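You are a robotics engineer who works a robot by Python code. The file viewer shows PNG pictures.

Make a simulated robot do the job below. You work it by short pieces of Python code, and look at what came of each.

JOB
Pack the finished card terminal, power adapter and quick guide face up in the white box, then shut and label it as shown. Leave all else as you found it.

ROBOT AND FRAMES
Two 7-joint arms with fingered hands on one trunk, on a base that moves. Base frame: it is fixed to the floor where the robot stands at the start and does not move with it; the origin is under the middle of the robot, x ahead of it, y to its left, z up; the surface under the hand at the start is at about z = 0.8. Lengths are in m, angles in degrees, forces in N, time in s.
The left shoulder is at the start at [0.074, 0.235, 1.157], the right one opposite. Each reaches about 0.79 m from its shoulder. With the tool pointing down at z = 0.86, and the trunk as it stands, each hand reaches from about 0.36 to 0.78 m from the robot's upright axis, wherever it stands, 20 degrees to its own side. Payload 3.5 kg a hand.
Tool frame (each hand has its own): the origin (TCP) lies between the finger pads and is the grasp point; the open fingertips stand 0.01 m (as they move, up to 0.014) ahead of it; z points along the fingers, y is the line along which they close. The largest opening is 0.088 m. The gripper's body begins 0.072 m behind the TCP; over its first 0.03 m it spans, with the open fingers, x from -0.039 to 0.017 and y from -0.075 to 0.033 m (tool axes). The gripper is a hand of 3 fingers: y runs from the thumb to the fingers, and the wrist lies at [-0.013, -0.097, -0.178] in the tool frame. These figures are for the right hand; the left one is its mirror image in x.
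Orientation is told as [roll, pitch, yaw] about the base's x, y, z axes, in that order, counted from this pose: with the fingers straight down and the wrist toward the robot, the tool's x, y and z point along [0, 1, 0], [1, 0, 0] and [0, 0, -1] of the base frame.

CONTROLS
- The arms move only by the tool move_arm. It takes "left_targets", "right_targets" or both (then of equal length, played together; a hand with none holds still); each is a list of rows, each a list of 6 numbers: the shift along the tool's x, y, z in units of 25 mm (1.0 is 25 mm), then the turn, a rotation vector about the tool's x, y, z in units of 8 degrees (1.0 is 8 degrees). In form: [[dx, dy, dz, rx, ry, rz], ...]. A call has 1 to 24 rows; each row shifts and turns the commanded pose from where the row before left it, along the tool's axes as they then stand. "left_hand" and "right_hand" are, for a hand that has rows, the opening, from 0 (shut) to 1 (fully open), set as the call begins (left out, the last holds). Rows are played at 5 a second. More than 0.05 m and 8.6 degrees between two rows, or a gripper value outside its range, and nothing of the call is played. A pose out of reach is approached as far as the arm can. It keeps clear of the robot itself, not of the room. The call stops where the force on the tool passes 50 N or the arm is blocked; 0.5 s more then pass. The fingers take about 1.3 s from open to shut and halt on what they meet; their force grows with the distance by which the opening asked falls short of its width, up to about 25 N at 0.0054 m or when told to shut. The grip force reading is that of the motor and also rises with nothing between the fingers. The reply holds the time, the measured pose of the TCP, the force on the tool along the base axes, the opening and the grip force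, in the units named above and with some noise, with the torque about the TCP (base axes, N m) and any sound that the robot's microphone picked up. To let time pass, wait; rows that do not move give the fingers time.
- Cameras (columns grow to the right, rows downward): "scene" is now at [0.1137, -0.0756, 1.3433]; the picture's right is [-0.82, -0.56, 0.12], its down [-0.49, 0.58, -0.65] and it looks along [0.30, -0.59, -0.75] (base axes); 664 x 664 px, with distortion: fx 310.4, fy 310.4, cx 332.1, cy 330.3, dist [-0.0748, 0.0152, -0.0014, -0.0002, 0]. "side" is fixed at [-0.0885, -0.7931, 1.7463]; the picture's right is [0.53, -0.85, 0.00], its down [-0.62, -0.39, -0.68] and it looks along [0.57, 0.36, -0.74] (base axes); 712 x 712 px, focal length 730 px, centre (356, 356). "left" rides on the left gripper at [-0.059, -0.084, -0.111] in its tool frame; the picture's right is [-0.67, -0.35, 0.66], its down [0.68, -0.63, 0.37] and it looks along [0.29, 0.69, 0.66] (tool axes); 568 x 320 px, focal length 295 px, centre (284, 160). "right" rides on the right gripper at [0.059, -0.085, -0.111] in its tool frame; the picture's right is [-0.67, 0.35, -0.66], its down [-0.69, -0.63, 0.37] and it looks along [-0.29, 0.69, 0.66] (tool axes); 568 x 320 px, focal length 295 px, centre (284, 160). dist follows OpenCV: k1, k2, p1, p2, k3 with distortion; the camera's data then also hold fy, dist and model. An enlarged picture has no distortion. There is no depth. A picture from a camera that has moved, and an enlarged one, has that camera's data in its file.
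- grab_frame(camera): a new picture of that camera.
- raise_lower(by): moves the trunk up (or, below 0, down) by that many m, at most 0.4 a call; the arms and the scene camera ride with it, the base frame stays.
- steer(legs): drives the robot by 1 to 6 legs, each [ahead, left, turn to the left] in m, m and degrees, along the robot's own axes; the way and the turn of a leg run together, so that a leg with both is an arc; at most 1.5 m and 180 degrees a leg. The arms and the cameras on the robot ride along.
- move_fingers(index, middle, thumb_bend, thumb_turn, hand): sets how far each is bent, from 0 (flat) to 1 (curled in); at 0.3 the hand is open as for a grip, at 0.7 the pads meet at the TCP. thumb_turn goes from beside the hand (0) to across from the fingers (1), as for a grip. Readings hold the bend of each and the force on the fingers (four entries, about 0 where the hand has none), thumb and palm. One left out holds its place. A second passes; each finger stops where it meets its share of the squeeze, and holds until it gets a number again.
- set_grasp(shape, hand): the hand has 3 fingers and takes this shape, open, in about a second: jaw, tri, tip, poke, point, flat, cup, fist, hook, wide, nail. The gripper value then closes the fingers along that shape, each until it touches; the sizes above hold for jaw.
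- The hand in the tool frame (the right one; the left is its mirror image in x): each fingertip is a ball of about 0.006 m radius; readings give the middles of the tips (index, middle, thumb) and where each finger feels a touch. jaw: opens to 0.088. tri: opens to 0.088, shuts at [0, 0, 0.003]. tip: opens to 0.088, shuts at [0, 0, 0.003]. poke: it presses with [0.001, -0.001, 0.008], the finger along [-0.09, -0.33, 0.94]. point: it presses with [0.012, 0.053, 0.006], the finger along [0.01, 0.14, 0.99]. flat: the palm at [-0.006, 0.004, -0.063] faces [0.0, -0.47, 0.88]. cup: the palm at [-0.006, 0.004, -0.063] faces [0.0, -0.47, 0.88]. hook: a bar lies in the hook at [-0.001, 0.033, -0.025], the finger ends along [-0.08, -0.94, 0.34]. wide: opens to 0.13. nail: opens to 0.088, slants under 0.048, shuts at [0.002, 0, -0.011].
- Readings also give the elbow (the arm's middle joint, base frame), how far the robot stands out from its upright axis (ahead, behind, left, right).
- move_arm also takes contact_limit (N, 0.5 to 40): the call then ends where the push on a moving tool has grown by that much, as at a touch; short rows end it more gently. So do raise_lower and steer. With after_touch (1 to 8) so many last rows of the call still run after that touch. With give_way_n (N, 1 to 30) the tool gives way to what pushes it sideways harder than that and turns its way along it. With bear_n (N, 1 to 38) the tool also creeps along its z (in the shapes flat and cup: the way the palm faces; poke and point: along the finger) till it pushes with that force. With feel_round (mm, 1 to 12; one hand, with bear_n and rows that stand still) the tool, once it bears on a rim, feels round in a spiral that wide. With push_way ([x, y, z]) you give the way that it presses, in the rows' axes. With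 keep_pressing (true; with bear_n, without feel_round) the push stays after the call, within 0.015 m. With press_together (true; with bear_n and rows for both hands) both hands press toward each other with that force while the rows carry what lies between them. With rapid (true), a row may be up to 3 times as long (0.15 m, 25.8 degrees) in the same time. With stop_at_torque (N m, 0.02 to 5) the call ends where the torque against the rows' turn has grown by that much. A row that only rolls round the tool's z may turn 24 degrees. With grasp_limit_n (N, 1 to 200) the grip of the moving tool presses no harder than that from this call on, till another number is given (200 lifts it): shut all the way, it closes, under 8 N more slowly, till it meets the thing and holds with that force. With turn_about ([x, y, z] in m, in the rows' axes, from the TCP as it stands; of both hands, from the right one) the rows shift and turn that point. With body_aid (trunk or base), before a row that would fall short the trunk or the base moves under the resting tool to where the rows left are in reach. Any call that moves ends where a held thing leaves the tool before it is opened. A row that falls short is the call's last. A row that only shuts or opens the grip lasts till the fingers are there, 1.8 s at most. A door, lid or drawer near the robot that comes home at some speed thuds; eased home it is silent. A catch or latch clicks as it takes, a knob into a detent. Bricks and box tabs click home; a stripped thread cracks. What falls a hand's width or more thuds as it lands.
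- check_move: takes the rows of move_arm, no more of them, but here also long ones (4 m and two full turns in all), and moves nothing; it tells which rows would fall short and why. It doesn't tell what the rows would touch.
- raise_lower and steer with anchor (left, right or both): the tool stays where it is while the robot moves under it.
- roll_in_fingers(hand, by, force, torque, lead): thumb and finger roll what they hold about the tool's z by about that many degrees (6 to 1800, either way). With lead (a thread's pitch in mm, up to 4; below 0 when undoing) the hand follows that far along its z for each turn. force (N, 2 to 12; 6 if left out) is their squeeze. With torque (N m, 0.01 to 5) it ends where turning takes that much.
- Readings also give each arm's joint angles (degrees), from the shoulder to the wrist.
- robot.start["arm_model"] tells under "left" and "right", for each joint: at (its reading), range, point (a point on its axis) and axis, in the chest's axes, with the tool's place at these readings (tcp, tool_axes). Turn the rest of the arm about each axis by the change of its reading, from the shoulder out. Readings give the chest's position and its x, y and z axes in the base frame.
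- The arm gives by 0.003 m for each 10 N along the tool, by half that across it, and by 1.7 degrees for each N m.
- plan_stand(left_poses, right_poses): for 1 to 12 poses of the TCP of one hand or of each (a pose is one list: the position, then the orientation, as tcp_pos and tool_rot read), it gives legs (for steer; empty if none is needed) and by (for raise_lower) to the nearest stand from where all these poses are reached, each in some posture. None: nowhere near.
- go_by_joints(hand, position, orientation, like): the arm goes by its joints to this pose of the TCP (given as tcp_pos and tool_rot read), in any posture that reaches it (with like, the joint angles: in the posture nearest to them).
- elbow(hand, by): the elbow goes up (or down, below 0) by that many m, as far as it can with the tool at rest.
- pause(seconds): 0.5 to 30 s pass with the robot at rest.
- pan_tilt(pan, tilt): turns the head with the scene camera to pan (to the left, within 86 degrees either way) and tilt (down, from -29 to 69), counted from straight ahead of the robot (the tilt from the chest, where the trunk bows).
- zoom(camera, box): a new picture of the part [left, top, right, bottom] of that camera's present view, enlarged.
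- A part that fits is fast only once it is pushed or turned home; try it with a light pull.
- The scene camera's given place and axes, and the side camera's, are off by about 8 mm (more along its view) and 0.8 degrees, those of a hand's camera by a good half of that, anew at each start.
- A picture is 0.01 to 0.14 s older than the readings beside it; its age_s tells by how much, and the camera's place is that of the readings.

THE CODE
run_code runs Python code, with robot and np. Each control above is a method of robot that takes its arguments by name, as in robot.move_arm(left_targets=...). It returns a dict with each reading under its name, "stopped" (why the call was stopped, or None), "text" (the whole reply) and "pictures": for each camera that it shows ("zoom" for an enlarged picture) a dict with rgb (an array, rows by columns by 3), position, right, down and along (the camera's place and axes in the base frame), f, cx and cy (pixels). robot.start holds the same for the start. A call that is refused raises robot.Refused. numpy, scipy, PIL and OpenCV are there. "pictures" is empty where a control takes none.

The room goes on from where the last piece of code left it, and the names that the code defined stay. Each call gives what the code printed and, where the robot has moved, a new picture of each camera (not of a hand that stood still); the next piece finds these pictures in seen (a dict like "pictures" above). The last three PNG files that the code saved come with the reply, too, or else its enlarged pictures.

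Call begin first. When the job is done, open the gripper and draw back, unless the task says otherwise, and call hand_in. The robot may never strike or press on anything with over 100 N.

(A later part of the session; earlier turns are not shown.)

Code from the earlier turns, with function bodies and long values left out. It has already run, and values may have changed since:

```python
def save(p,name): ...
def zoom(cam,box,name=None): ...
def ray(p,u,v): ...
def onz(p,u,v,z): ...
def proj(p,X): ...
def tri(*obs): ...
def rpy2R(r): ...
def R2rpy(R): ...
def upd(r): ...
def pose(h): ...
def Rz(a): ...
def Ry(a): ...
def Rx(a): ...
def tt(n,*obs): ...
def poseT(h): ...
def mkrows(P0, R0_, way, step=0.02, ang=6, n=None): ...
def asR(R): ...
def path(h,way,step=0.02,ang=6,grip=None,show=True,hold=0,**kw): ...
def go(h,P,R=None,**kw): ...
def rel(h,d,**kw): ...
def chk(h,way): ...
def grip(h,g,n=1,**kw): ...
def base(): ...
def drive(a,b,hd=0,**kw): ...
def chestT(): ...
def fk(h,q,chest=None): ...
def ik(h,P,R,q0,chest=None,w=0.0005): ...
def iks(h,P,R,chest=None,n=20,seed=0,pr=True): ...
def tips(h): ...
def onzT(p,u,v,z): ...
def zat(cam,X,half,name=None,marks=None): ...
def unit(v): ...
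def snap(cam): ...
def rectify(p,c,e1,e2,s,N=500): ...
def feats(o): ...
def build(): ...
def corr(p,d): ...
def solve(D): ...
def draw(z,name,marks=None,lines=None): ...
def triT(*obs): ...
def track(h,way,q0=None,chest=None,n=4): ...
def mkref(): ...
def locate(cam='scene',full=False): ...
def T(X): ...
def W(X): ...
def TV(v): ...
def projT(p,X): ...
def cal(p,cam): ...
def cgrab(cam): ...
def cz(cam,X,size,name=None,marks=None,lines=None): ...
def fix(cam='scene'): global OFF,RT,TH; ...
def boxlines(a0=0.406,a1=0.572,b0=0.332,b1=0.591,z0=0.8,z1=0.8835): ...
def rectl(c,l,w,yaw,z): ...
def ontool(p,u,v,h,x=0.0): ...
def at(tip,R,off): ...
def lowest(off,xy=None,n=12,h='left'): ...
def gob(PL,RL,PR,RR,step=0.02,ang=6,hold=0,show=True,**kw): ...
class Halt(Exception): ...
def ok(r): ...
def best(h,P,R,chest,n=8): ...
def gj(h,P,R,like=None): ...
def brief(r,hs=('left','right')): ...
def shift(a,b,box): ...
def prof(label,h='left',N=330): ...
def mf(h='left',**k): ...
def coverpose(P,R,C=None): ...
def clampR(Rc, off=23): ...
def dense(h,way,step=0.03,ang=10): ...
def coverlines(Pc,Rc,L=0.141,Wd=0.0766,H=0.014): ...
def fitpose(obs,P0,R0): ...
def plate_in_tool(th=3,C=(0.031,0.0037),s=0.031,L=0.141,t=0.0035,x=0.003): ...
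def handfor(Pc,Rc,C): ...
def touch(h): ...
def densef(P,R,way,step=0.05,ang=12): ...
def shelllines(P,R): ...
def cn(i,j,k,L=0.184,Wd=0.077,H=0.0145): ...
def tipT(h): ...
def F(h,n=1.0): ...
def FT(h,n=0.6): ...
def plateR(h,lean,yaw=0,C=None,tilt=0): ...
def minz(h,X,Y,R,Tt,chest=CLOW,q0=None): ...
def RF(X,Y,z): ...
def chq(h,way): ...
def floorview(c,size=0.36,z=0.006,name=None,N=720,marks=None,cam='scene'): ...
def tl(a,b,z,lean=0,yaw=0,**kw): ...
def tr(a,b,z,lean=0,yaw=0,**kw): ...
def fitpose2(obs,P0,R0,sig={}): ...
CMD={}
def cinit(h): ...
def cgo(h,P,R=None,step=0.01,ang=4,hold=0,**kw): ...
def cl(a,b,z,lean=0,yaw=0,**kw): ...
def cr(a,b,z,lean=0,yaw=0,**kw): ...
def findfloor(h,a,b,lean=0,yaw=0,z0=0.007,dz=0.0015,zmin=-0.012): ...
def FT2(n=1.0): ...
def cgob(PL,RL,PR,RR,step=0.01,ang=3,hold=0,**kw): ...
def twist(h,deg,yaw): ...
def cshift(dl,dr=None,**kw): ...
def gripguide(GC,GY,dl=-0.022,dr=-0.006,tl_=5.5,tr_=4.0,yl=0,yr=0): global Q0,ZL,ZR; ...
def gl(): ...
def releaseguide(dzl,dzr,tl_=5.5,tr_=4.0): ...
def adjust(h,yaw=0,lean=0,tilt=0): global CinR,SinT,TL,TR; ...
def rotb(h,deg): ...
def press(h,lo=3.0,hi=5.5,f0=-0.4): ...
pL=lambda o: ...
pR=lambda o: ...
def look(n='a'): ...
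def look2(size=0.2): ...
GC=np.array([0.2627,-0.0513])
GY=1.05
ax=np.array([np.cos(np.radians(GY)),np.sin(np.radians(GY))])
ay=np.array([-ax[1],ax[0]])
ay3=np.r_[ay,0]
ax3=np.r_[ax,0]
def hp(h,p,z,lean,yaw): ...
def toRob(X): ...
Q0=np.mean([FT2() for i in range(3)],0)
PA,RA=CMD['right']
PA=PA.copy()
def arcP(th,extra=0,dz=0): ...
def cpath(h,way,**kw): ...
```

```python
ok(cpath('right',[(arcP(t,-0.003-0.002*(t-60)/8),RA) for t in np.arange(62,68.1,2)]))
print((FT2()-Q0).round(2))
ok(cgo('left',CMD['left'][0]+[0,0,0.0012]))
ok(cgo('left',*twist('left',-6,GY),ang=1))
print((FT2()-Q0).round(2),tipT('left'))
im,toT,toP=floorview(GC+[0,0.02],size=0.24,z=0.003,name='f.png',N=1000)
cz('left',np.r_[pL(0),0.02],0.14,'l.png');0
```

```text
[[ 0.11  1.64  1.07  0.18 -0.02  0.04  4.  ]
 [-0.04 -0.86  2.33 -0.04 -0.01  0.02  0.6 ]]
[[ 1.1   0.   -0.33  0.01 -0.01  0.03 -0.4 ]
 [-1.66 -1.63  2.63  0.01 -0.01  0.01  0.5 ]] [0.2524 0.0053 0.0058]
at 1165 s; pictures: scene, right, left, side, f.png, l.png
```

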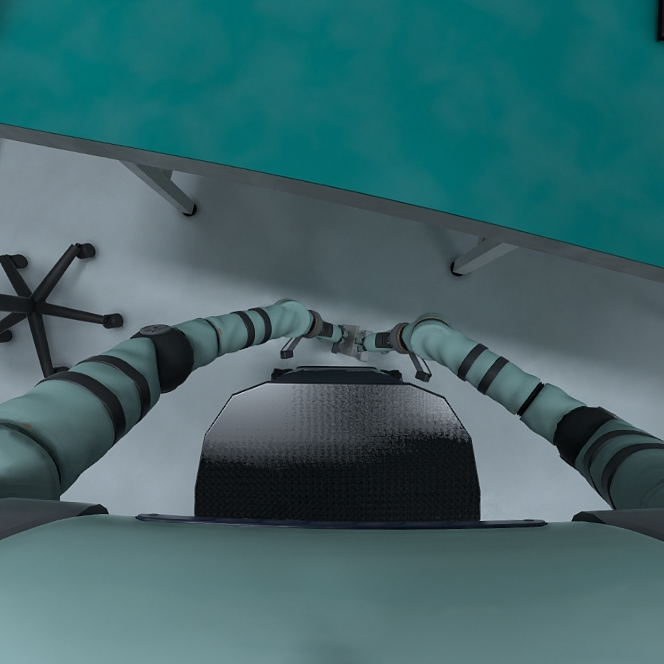

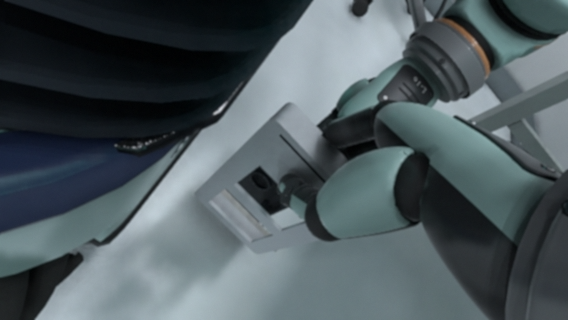

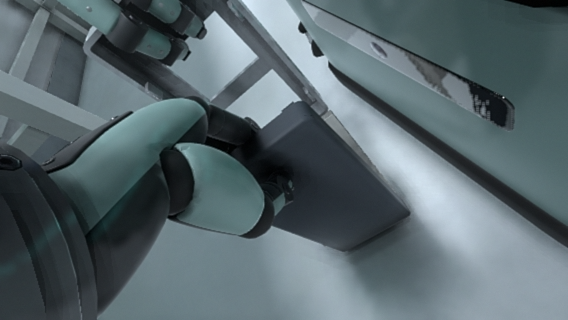

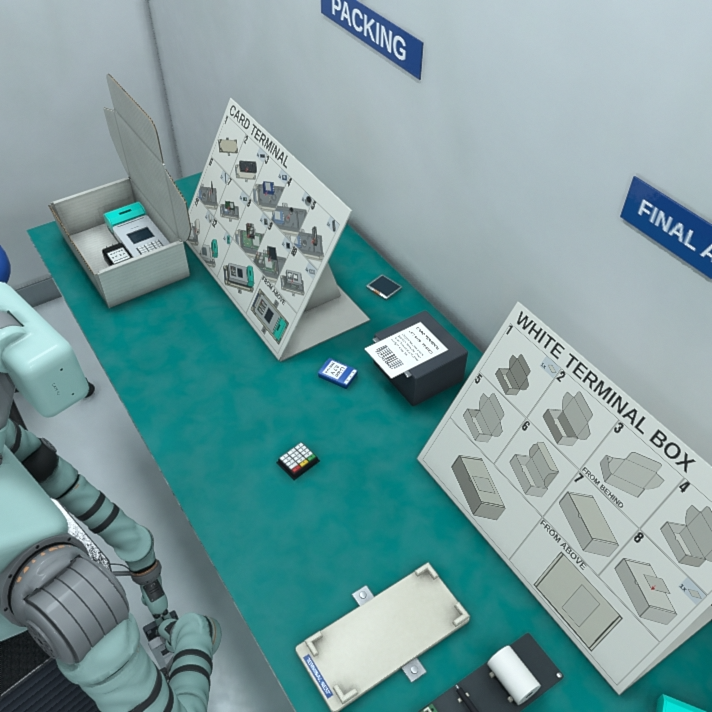

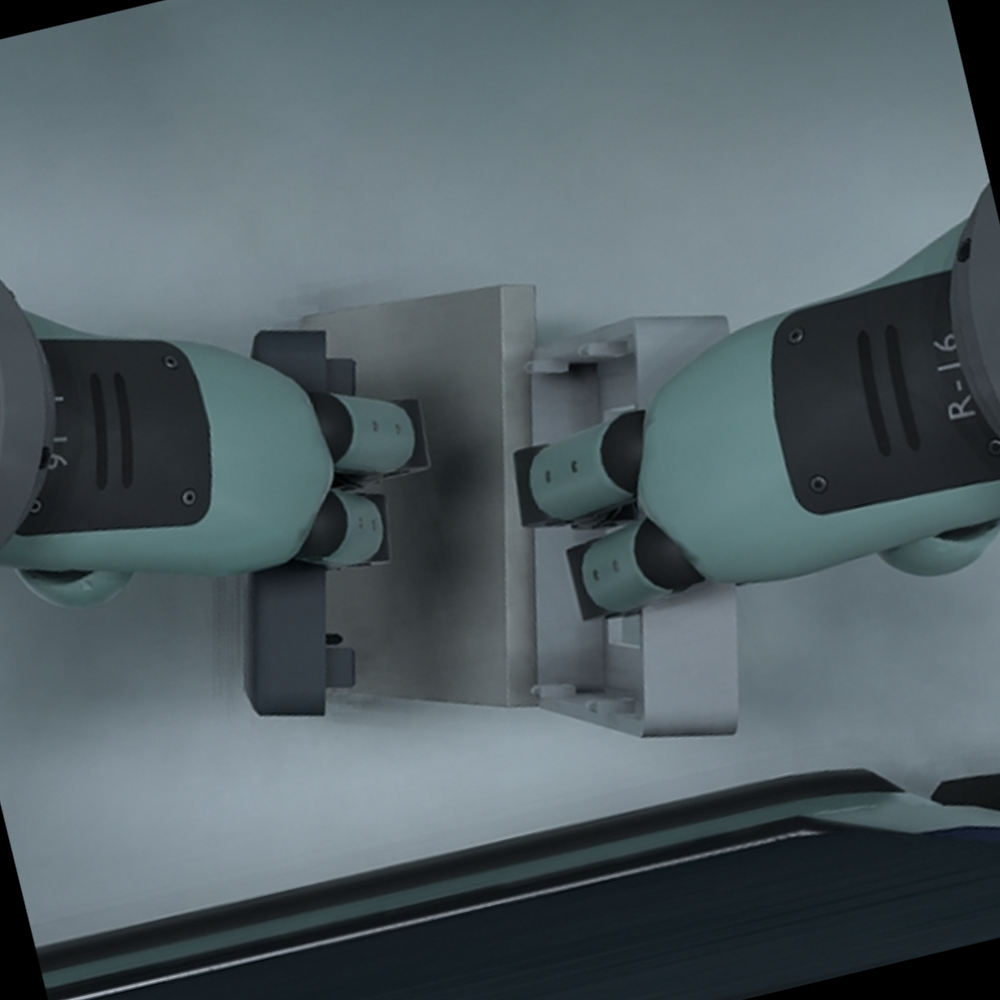

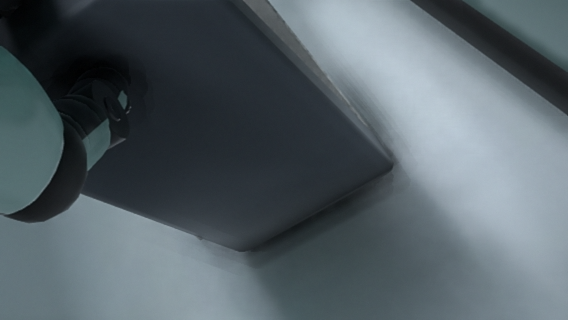

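```python
adjust('left',0,2.4);print(tipT('left'))
ok(cgo('left',CMD['left'][0]+[0,0.008,0.003],step=0.003))
cl(0.260,0.026,0.042,-3,GY,step=0.005)
cl(0.261,0.031,0.042,-20,GY,step=0.005,ang=2)
print((FT2()-Q0).round(2),tipT('left'))
im,toT,toP=floorview(GC+[0,0.04],size=0.24,z=0.003,name='f.png',N=1000)
```

```text
[0.2524 0.0119 0.0051]
[[ 0.34 -0.25 -1.03  0.05  0.03  0.03 -0.1 ]
 [-0.45 -1.39  1.53 -0.   -0.01 -0.02  0.5 ]] [0.2605 0.0312 0.0428]
at 1172 s; pictures: scene, left, side, f.png
```

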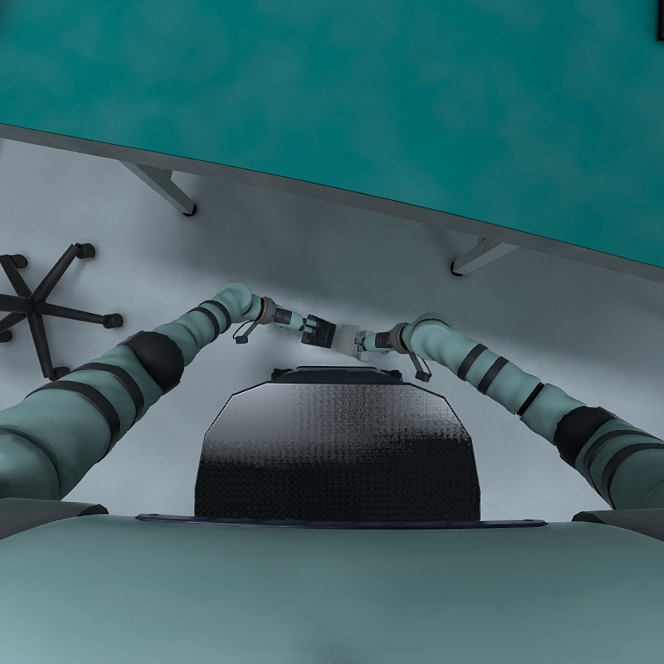

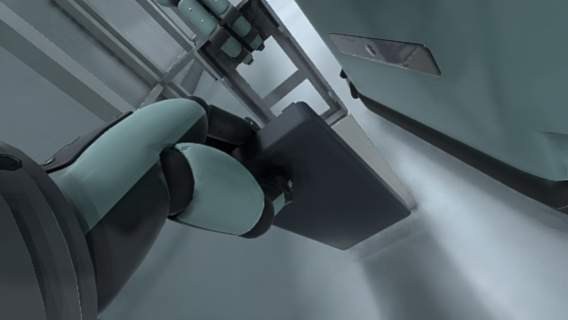

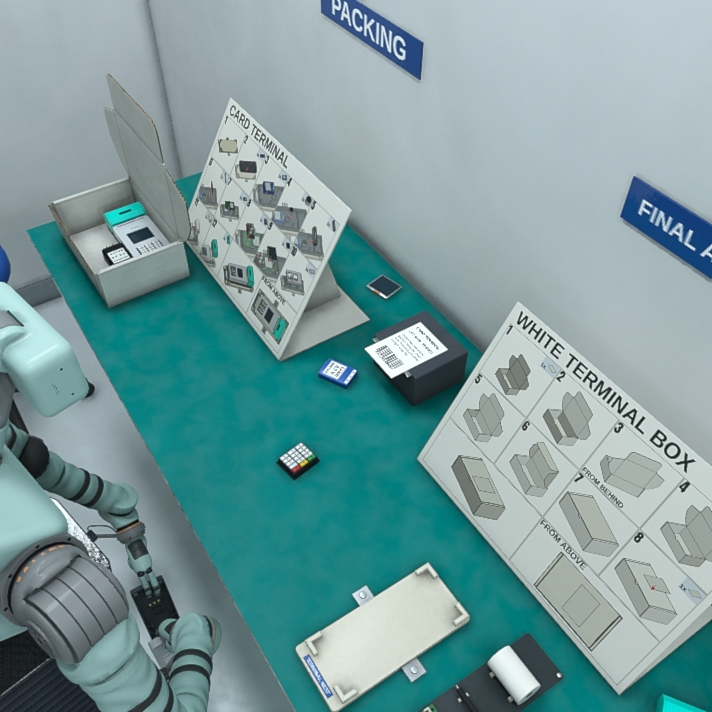

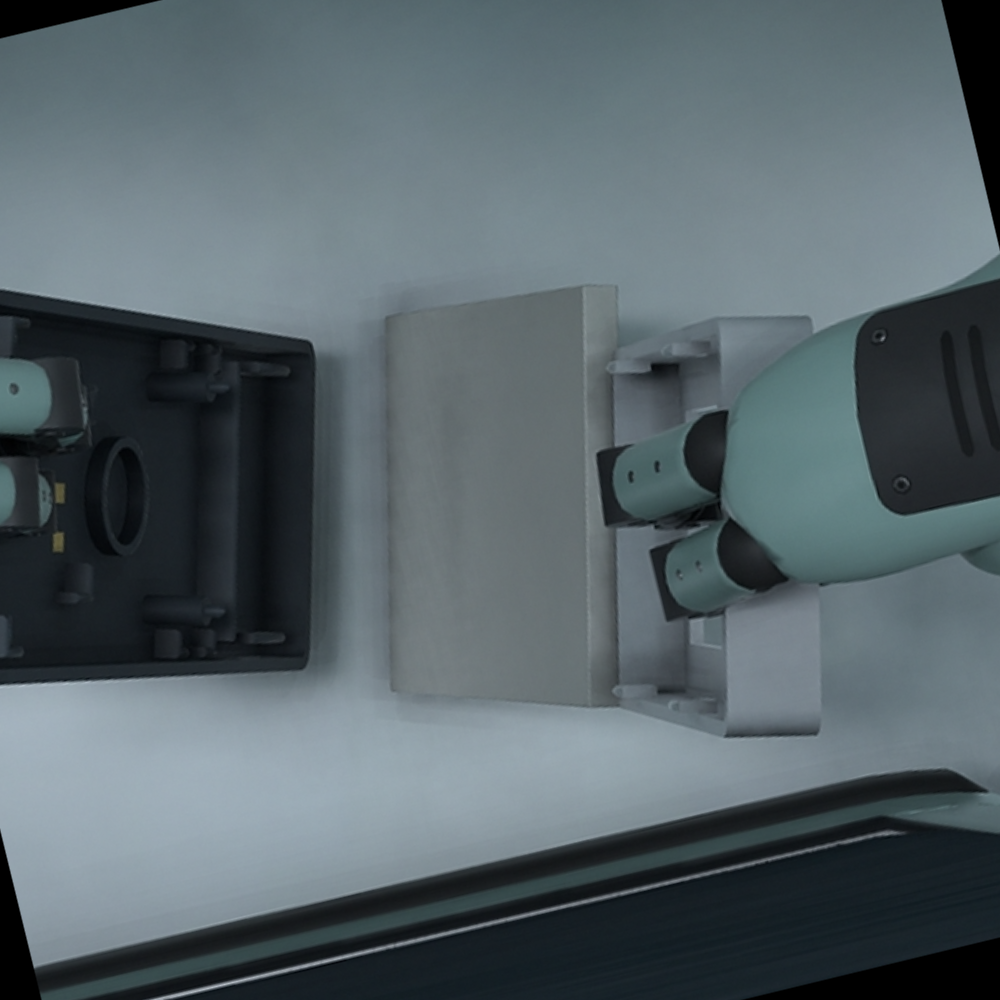

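```python
dz=-0.0003
for t in (72,76,80,84,88,92,96):
    ok(cgo('right',arcP(t,-0.005,dz),step=0.002))
    q=FT2()-Q0;print(t,round(dz,4),q[1].round(2),q[0,:3].round(1))
    if q[1,2]<2.0: dz-=0.0005
    elif q[1,2]>6: dz+=0.0005
im,toT,toP=floorview(GC+[0,0.06],size=0.24,z=0.003,name='f.png',N=1000)
```

```text
72 -0.0003 [ 0.13 -1.23  3.33  0.03  0.02 -0.06  0.5 ] [ 0.8  0.3 -0.8]
76 -0.0003 [ 0.78 -0.48  4.43  0.09  0.04 -0.01  0.2 ] [-0.1  0.3 -0.7]
80 -0.0003 [-0.33 -0.23  0.83 -0.01 -0.01 -0.02 -0.1 ] [ 0.7 -1.7 -0.8]
84 -0.0008 [-0.21 -0.5   0.33 -0.03 -0.01  0.01 -0.3 ] [ 0.3  0.2 -0.2]
88 -0.0013 [ 0.01 -0.73 -0.37  0.04 -0.02 -0.02 -0.2 ] [ 1.  -0.8 -1.1]
92 -0.0018 [ 0.01  0.92  0.73 -0.01  0.01 -0.02 -0.2 ] [ 0.6  0.2 -0.2]
96 -0.0023 [-0.72  0.58 -0.17 -0.03 -0.02 -0.03 -0.2 ] [ 0.8 -0.  -0.3]
at 1189 s; pictures: scene, right, side, f.png
```

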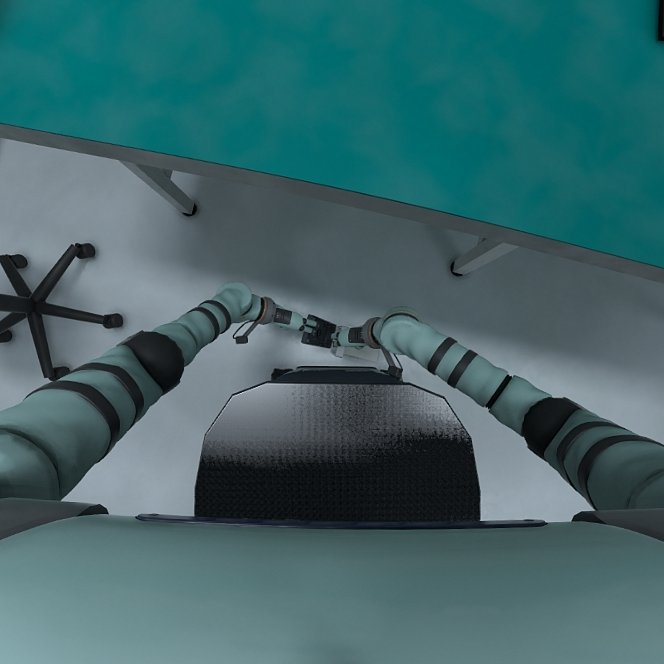

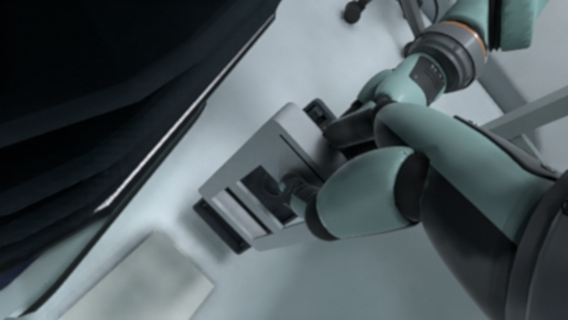

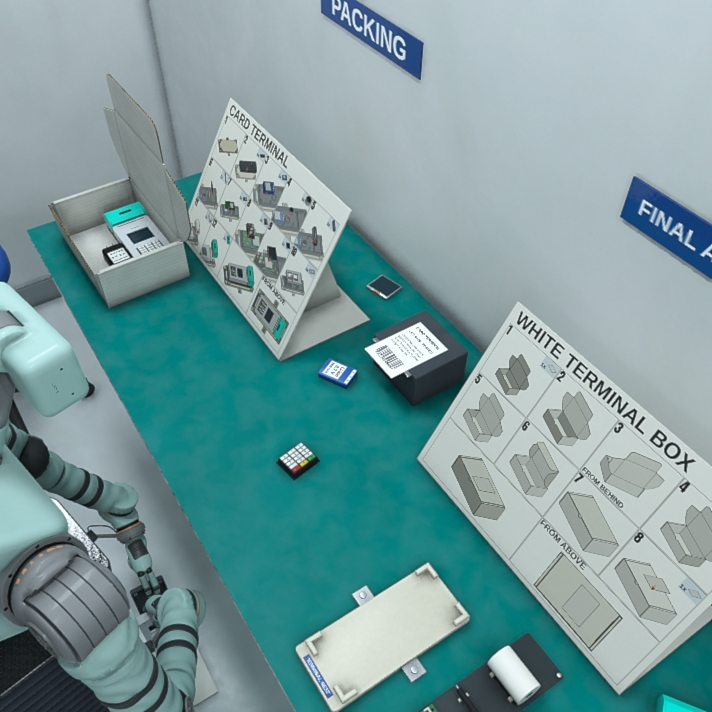

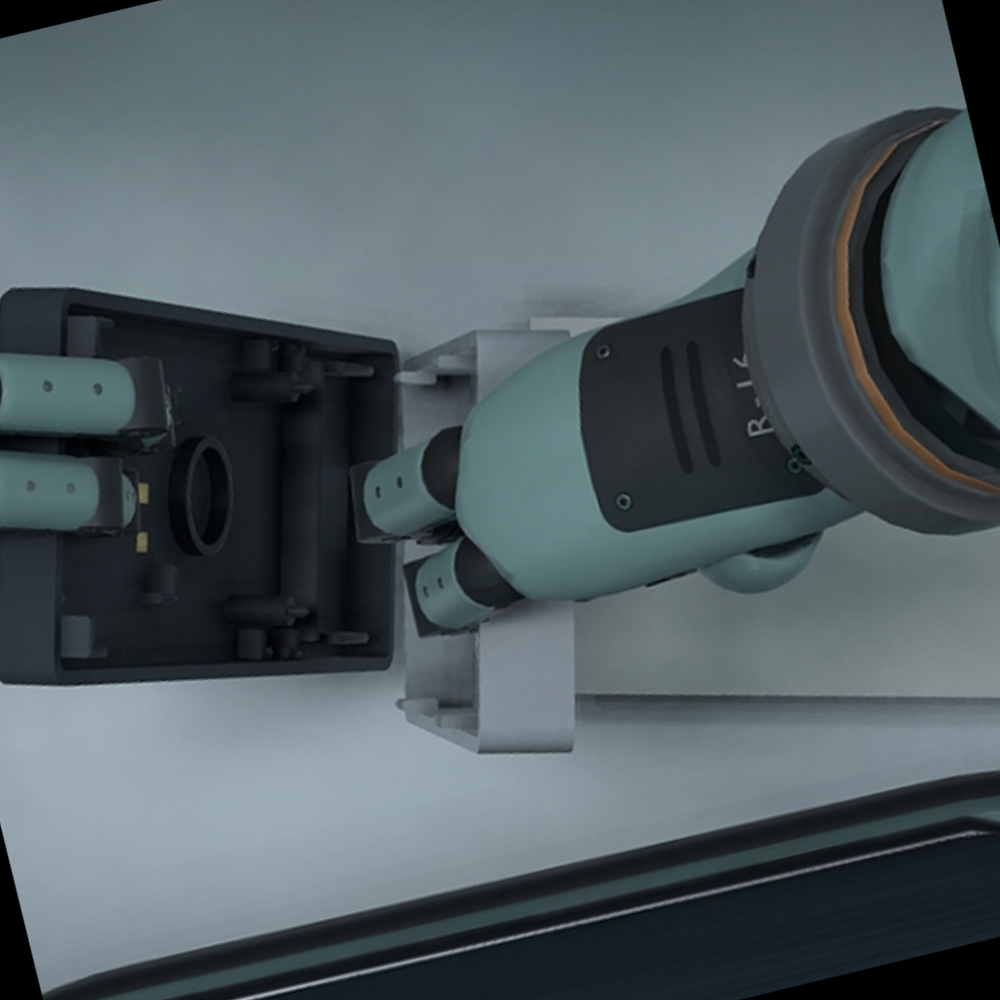

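```python
cr(0.256,-0.135,0.12,0,GY,step=0.015);cr(0.256,-0.135,0.03,0,GY,step=0.015)
cl(0.256,0.03,0.042,0,GY,step=0.01);cl(0.256,0.012,0.03,0,GY,step=0.01)
im,toT,toP=floorview([0.2627,-0.057],size=0.24,z=0.006,name='f.png',N=1000)
```

```text
at 1196 s; pictures: scene, right, left, side, f.png
```

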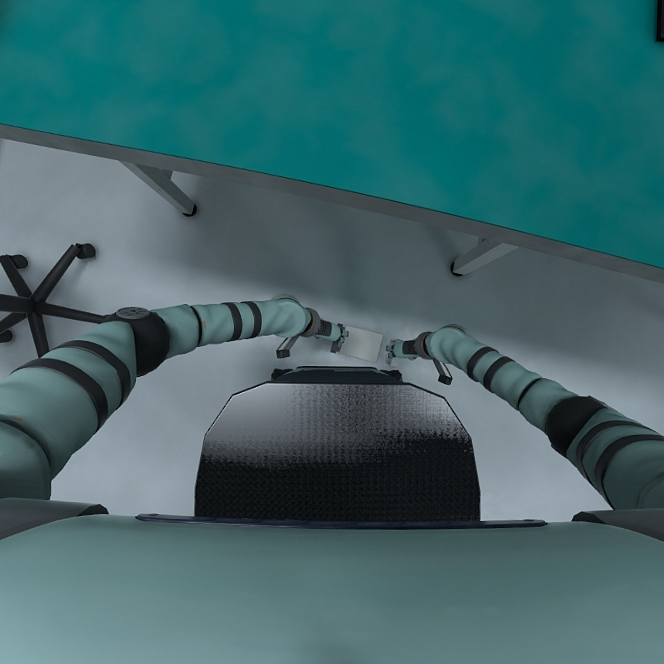

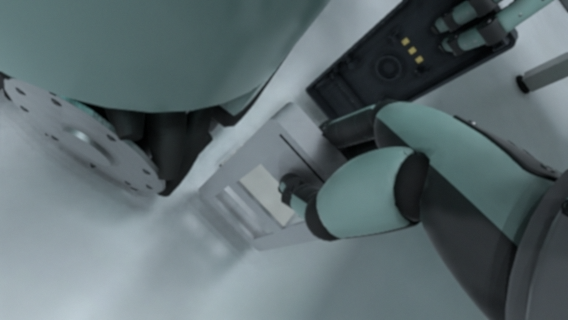

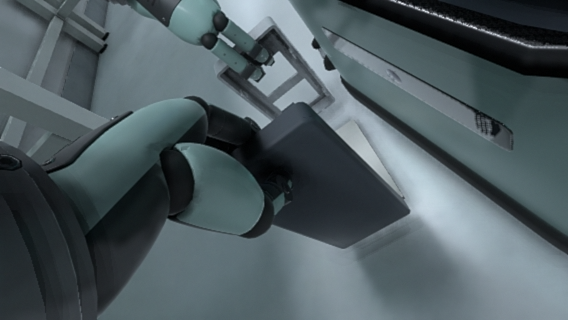

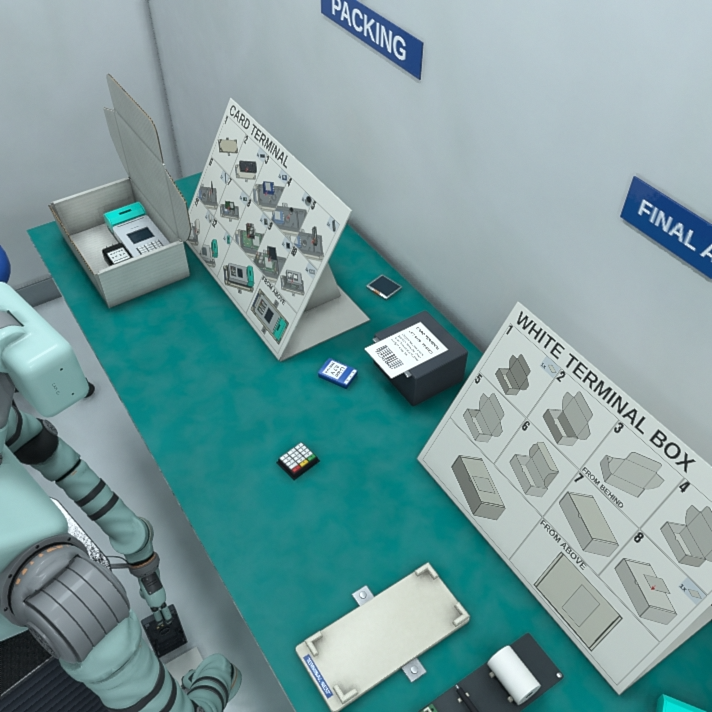

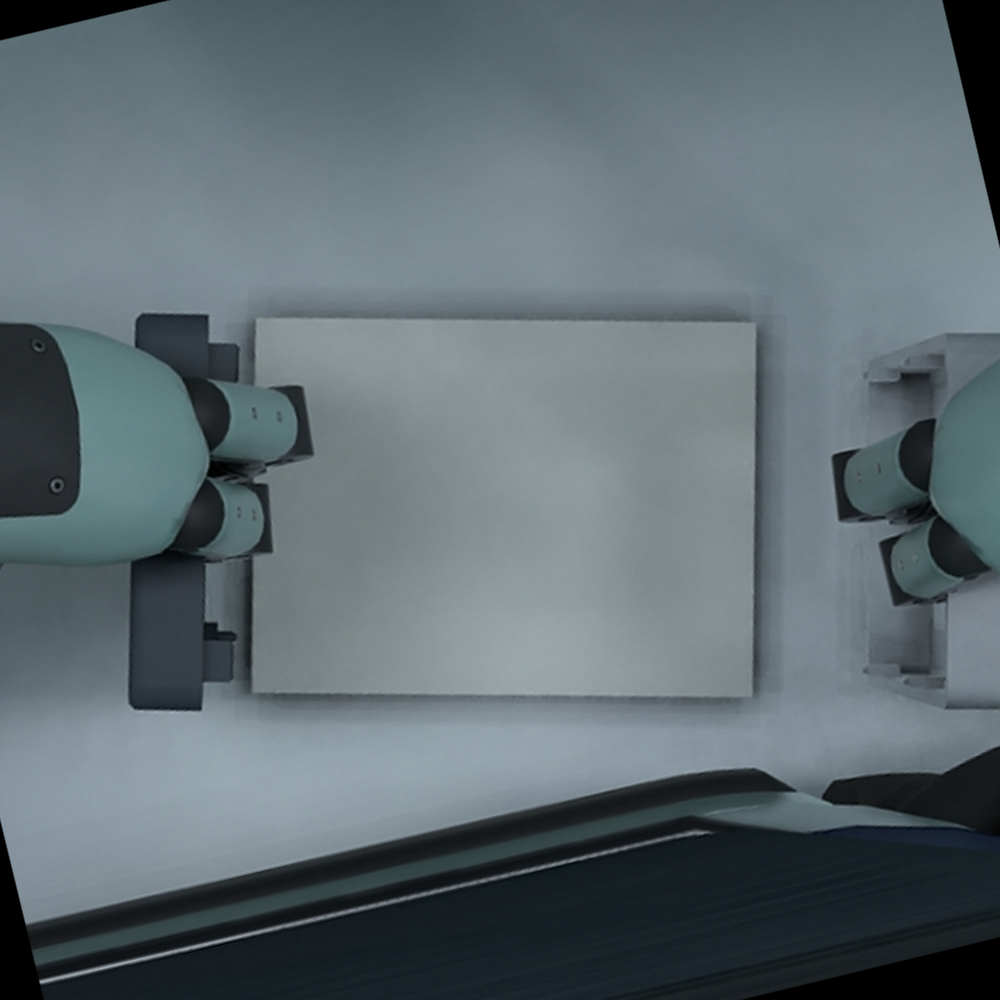

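```python
def setG(c,y):
    global GC,GY,ax,ay,ax3,ay3
    GC=np.array(c);GY=y;ax=np.array([np.cos(np.radians(GY)),np.sin(np.radians(GY))]);ay=np.array([-ax[1],ax[0]]);ay3=np.r_[ay,0];ax3=np.r_[ax,0]
setG([0.2619,-0.0613],-0.6)
adjust('right',-1,4.5);adjust('left',-2,0)
dl=-0.005;dr=-0.004
zL=findfloor('left',*pL(0.008),0,GY,z0=0.007,dz=0.001)
cl(*pL(0.008),zL+0.001,0,GY)
zR=findfloor('right',*pR(0.008),0,GY,z0=0.008,dz=0.001)
cr(*pR(0.008),zR+0.0015,0,GY)
print(zL,zR)
Q0=np.mean([FT2() for i in range(3)],0);print(Q0.round(3))
im,toT,toP=floorview(GC+[0,0.003],size=0.2,z=0.003,name='f.png',N=1000)
cz('right',np.r_[pR(0.008),0.005],0.1,'r.png');0
```

```text
0.007 [0.2572 0.0074 0.0072] [0.34 0.33 0.25] 8.4
0.006 [0.2577 0.009  0.005 ] [-0.98  1.03 -0.25] 8.4
0.005 [0.2583 0.009  0.0041] [-0.85  0.76 -0.85] 8.4
0.004 [0.2579 0.0071 0.0046] [-1.    0.14  2.55] 9.0
0.008 [ 0.2545 -0.131   0.0067] [0.24 0.67 0.2 ] 10.0
0.007 [ 0.2545 -0.131   0.0067] [0.59 0.17 0.1 ] 9.9
0.006 [ 0.2554 -0.1308  0.0056] [ 0.34 -0.95  0.8 ] 9.9
0.005 [ 0.2554 -0.1309  0.0056] [ 0.31  0.04 -0.  ] 9.9
0.004 [ 0.2554 -0.1296  0.0041] [ 0.65 -0.69 -0.6 ] 10.0
0.003 [ 0.2546 -0.1295  0.0033] [ 0.44 -0.23  0.7 ] 9.8
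0.002 [ 0.2559 -0.1304  0.0025] [-0.14 -0.18  0.4 ] 9.9
0.001 [ 0.2559 -0.1283  0.0009] [ 0.92 -0.78  4.6 ] 10.9
0.004849999999999999 0.0025333333333333323
[[-0.296  0.082 -0.5   -0.01  -0.001  0.003  8.833]
 [-0.133  0.048  0.233  0.003 -0.013  0.017 10.2  ]]
at 1218 s; pictures: scene, right, left, side, f.png, r.png
```

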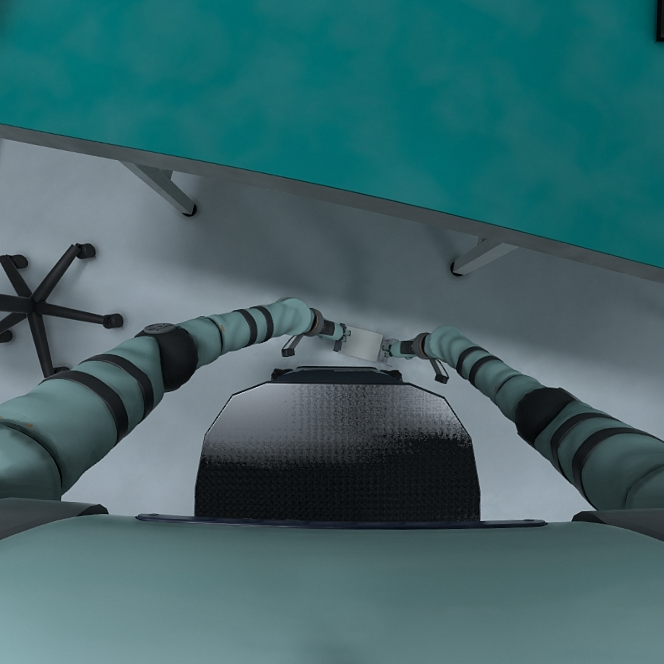

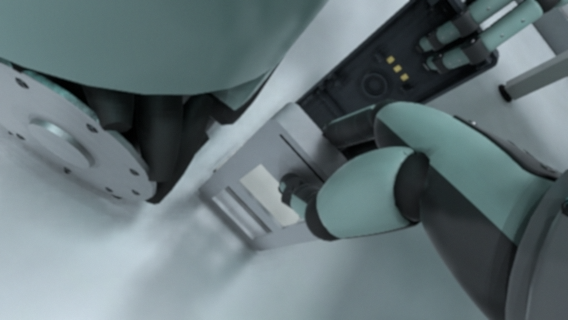

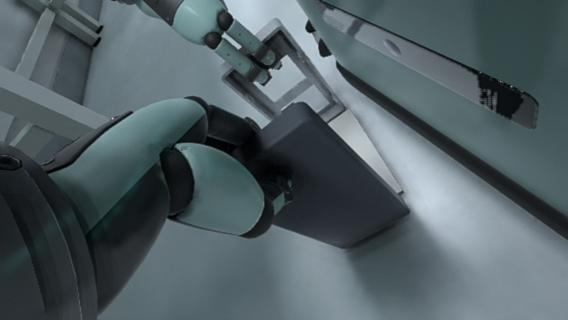

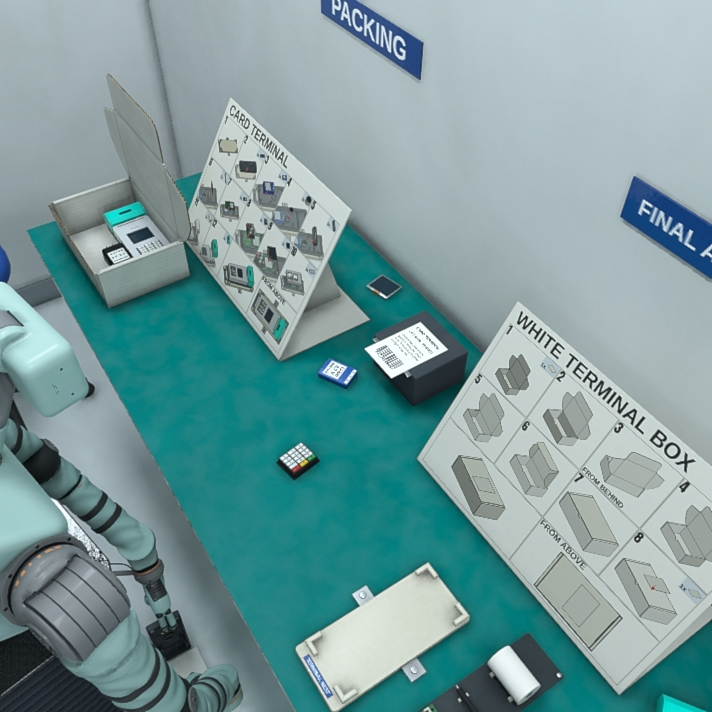

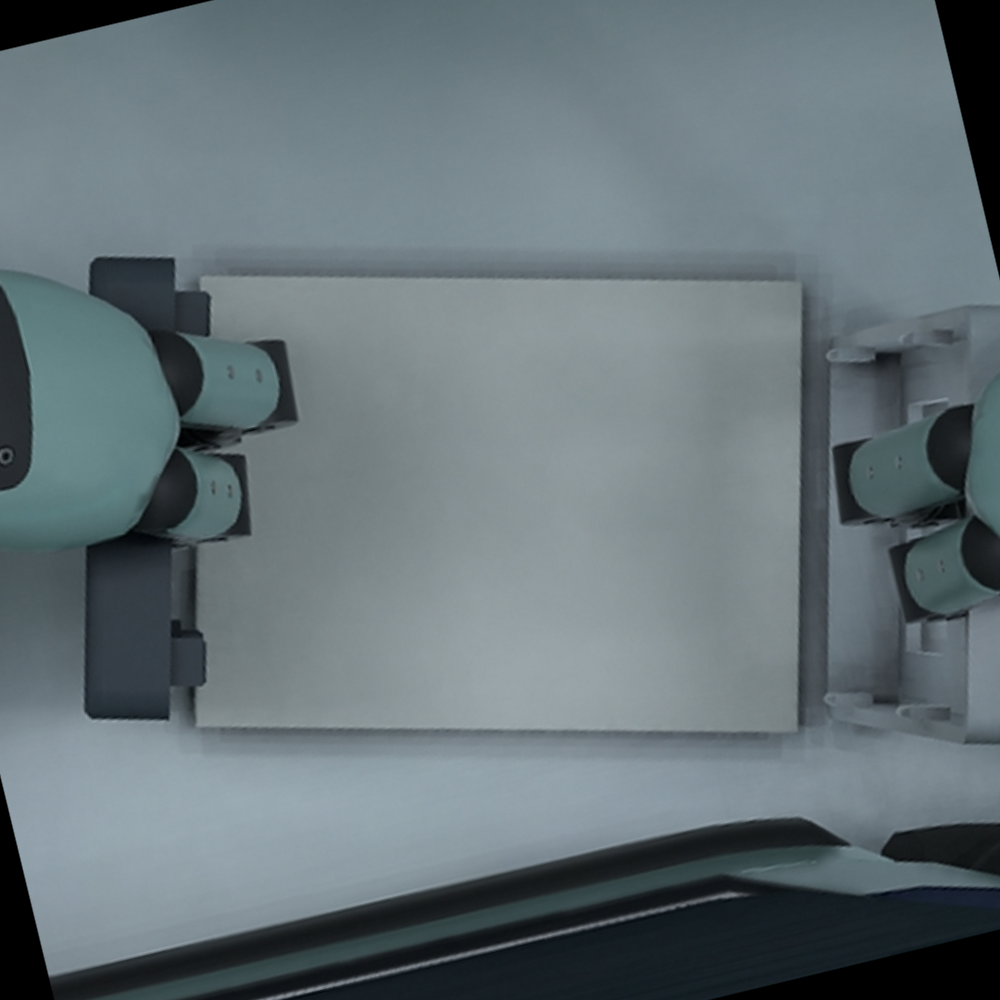

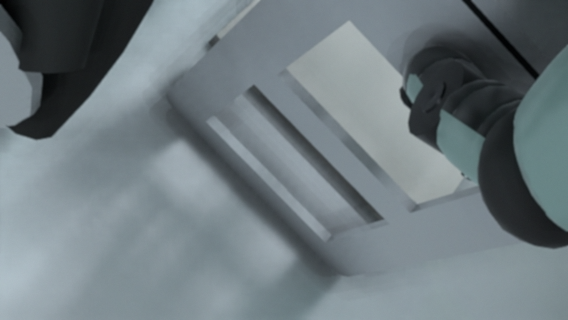

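```python
ok(cshift(-ay3*0.0055+[0,0,-0.0003],ay3*0.007+[0,0,-0.0004],step=0.002))
print((FT2()-Q0).round(2))
for i in range(6):
    ok(cgob(*twist('left',1.2,GY),*twist('right',1.2,GY),ang=1))
    q=FT2()-Q0;print(q.round(2))
    if q[1,3]<-0.165: break
for i in range(5):
    q=FT2()-Q0;print(q.round(2))
    if q[0,2]>1.5: break
    ok(cgo('left',CMD['left'][0]+[0,0,-0.0005]))
im,toT,toP=floorview(GC+[0,0.003],size=0.2,z=0.003,name='f.png',N=1000)
cz('right',np.r_[pR(0.0),0.005],0.1,'r.png');0
```

```text
[[ 0.26  0.46  0.2   0.05 -0.01  0.01  0.07]
 [ 0.49 -0.1  -1.53 -0.04  0.03 -0.03 -0.1 ]]
[[ 0.22  0.55  2.4   0.05 -0.01 -0.02  0.67]
 [ 0.11 -1.17 -0.13 -0.05  0.02 -0.02  0.3 ]]
[[ 0.34  0.05  1.8   0.07 -0.   -0.    1.27]
 [ 0.06 -1.3  -0.53 -0.07  0.02 -0.04  1.1 ]]
[[-0.81  0.39  1.8   0.13  0.03 -0.01  2.77]
 [-1.32 -0.95 -1.63 -0.16  0.   -0.06  1.8 ]]
[[ 0.11  1.49  2.4   0.17 -0.06 -0.05  3.87]
 [ 0.57 -2.38 -0.93 -0.18  0.01  0.01  2.5 ]]
[[-0.02  1.54  1.8   0.18 -0.04  0.01  3.67]
 [ 0.67 -1.89 -0.03 -0.19  0.03 -0.03  2.5 ]]
at 1228 s; pictures: scene, right, left, side, f.png, r.png
```

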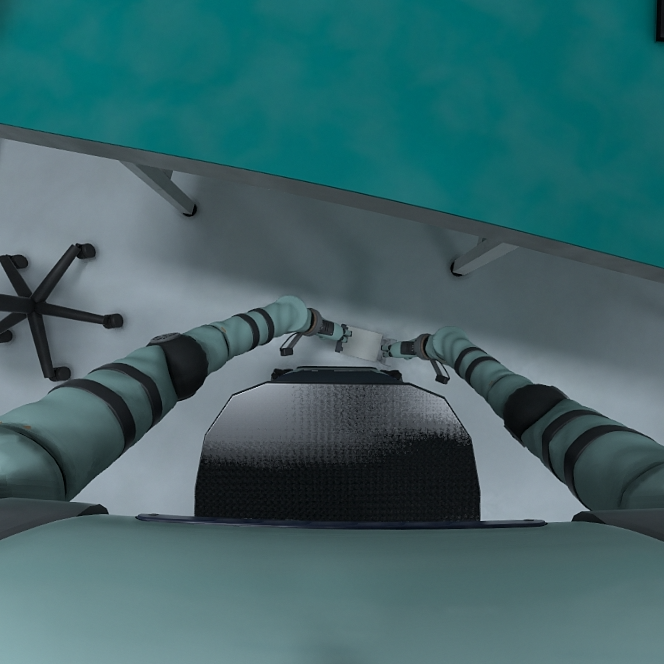

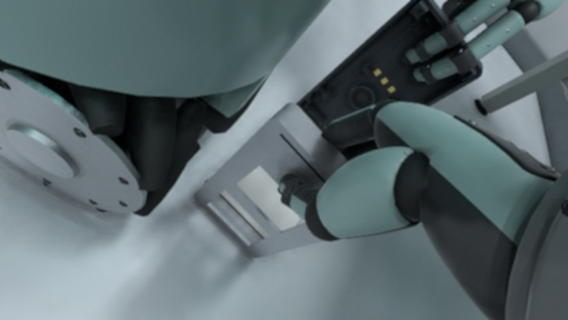

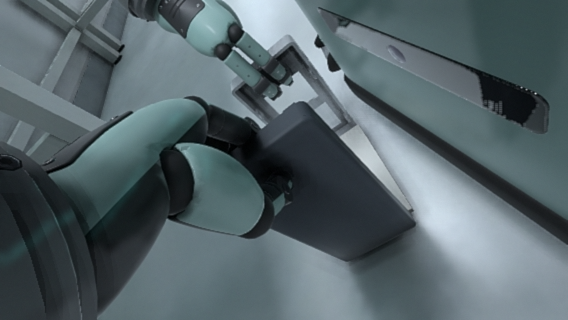

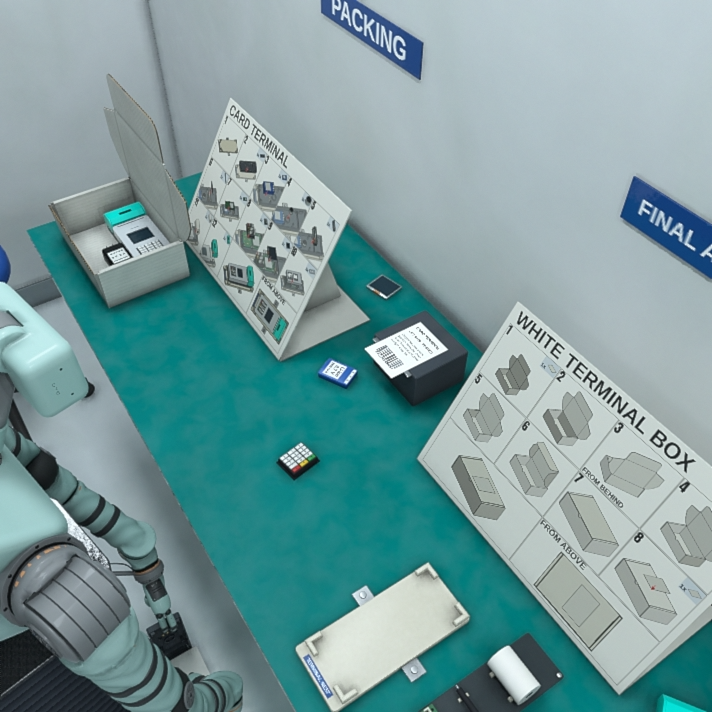

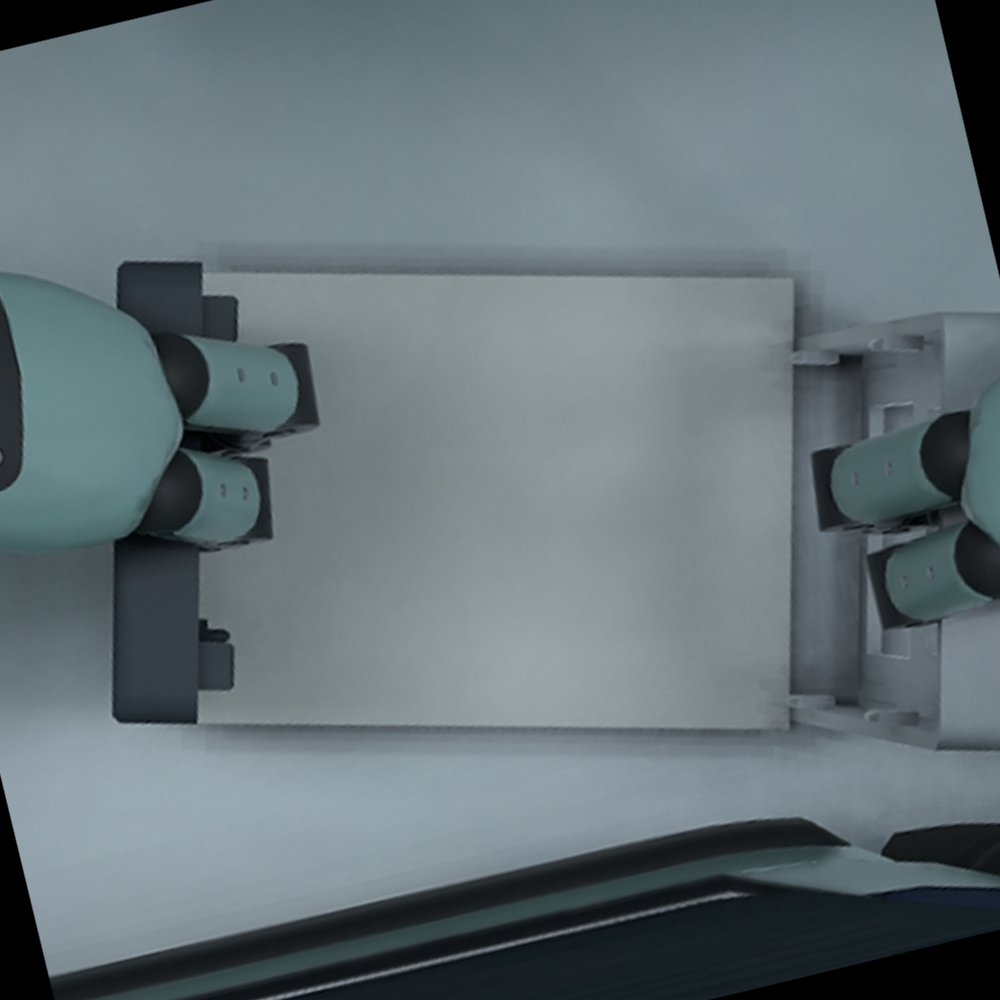

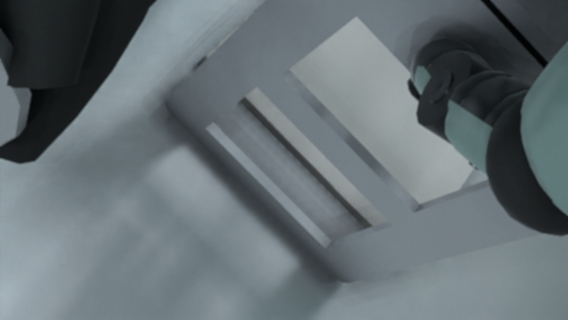

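```python
PA,RA=CMD['right'];PA=PA.copy();hh=0.002
def arcP(th,extra=0,dz=0):
    t=np.radians(th);return PA+ay3*(0.12*(1-np.cos(t))+hh*np.sin(t)+extra)+np.array([0,0,0.12*np.sin(t)+hh*(np.cos(t)-1)+dz])
ok(cpath('right',[(arcP(t),RA) for t in np.r_[0.5,1,2,3,4.5,np.arange(6,40.1,2)]]))
q=FT2()-Q0;print(q.round(2))
if q[1,3]<-0.08:
    ok(cpath('right',[(arcP(t,-0.005*(t-40)/24),RA) for t in np.arange(42,64.1,2)]))
    print((FT2()-Q0).round(2))
im,toT,toP=floorview(GC+[0,0.02],size=0.16,z=0.003,name='f.png',N=1000)
cz('left',tipT('right')-[0.035,0.008,0],0.06,'l.png');0
```

```text
[[ 0.37  0.95  2.5   0.19 -0.01 -0.01  3.67]
 [ 0.44 -2.34 -0.83 -0.17 -0.01 -0.05  3.2 ]]
[[-0.23  2.21  2.5   0.16 -0.01 -0.01  3.57]
 [ 0.3  -0.63 -0.03 -0.04 -0.   -0.02  0.1 ]]
at 1238 s; pictures: scene, right, side, f.png, l.png
```

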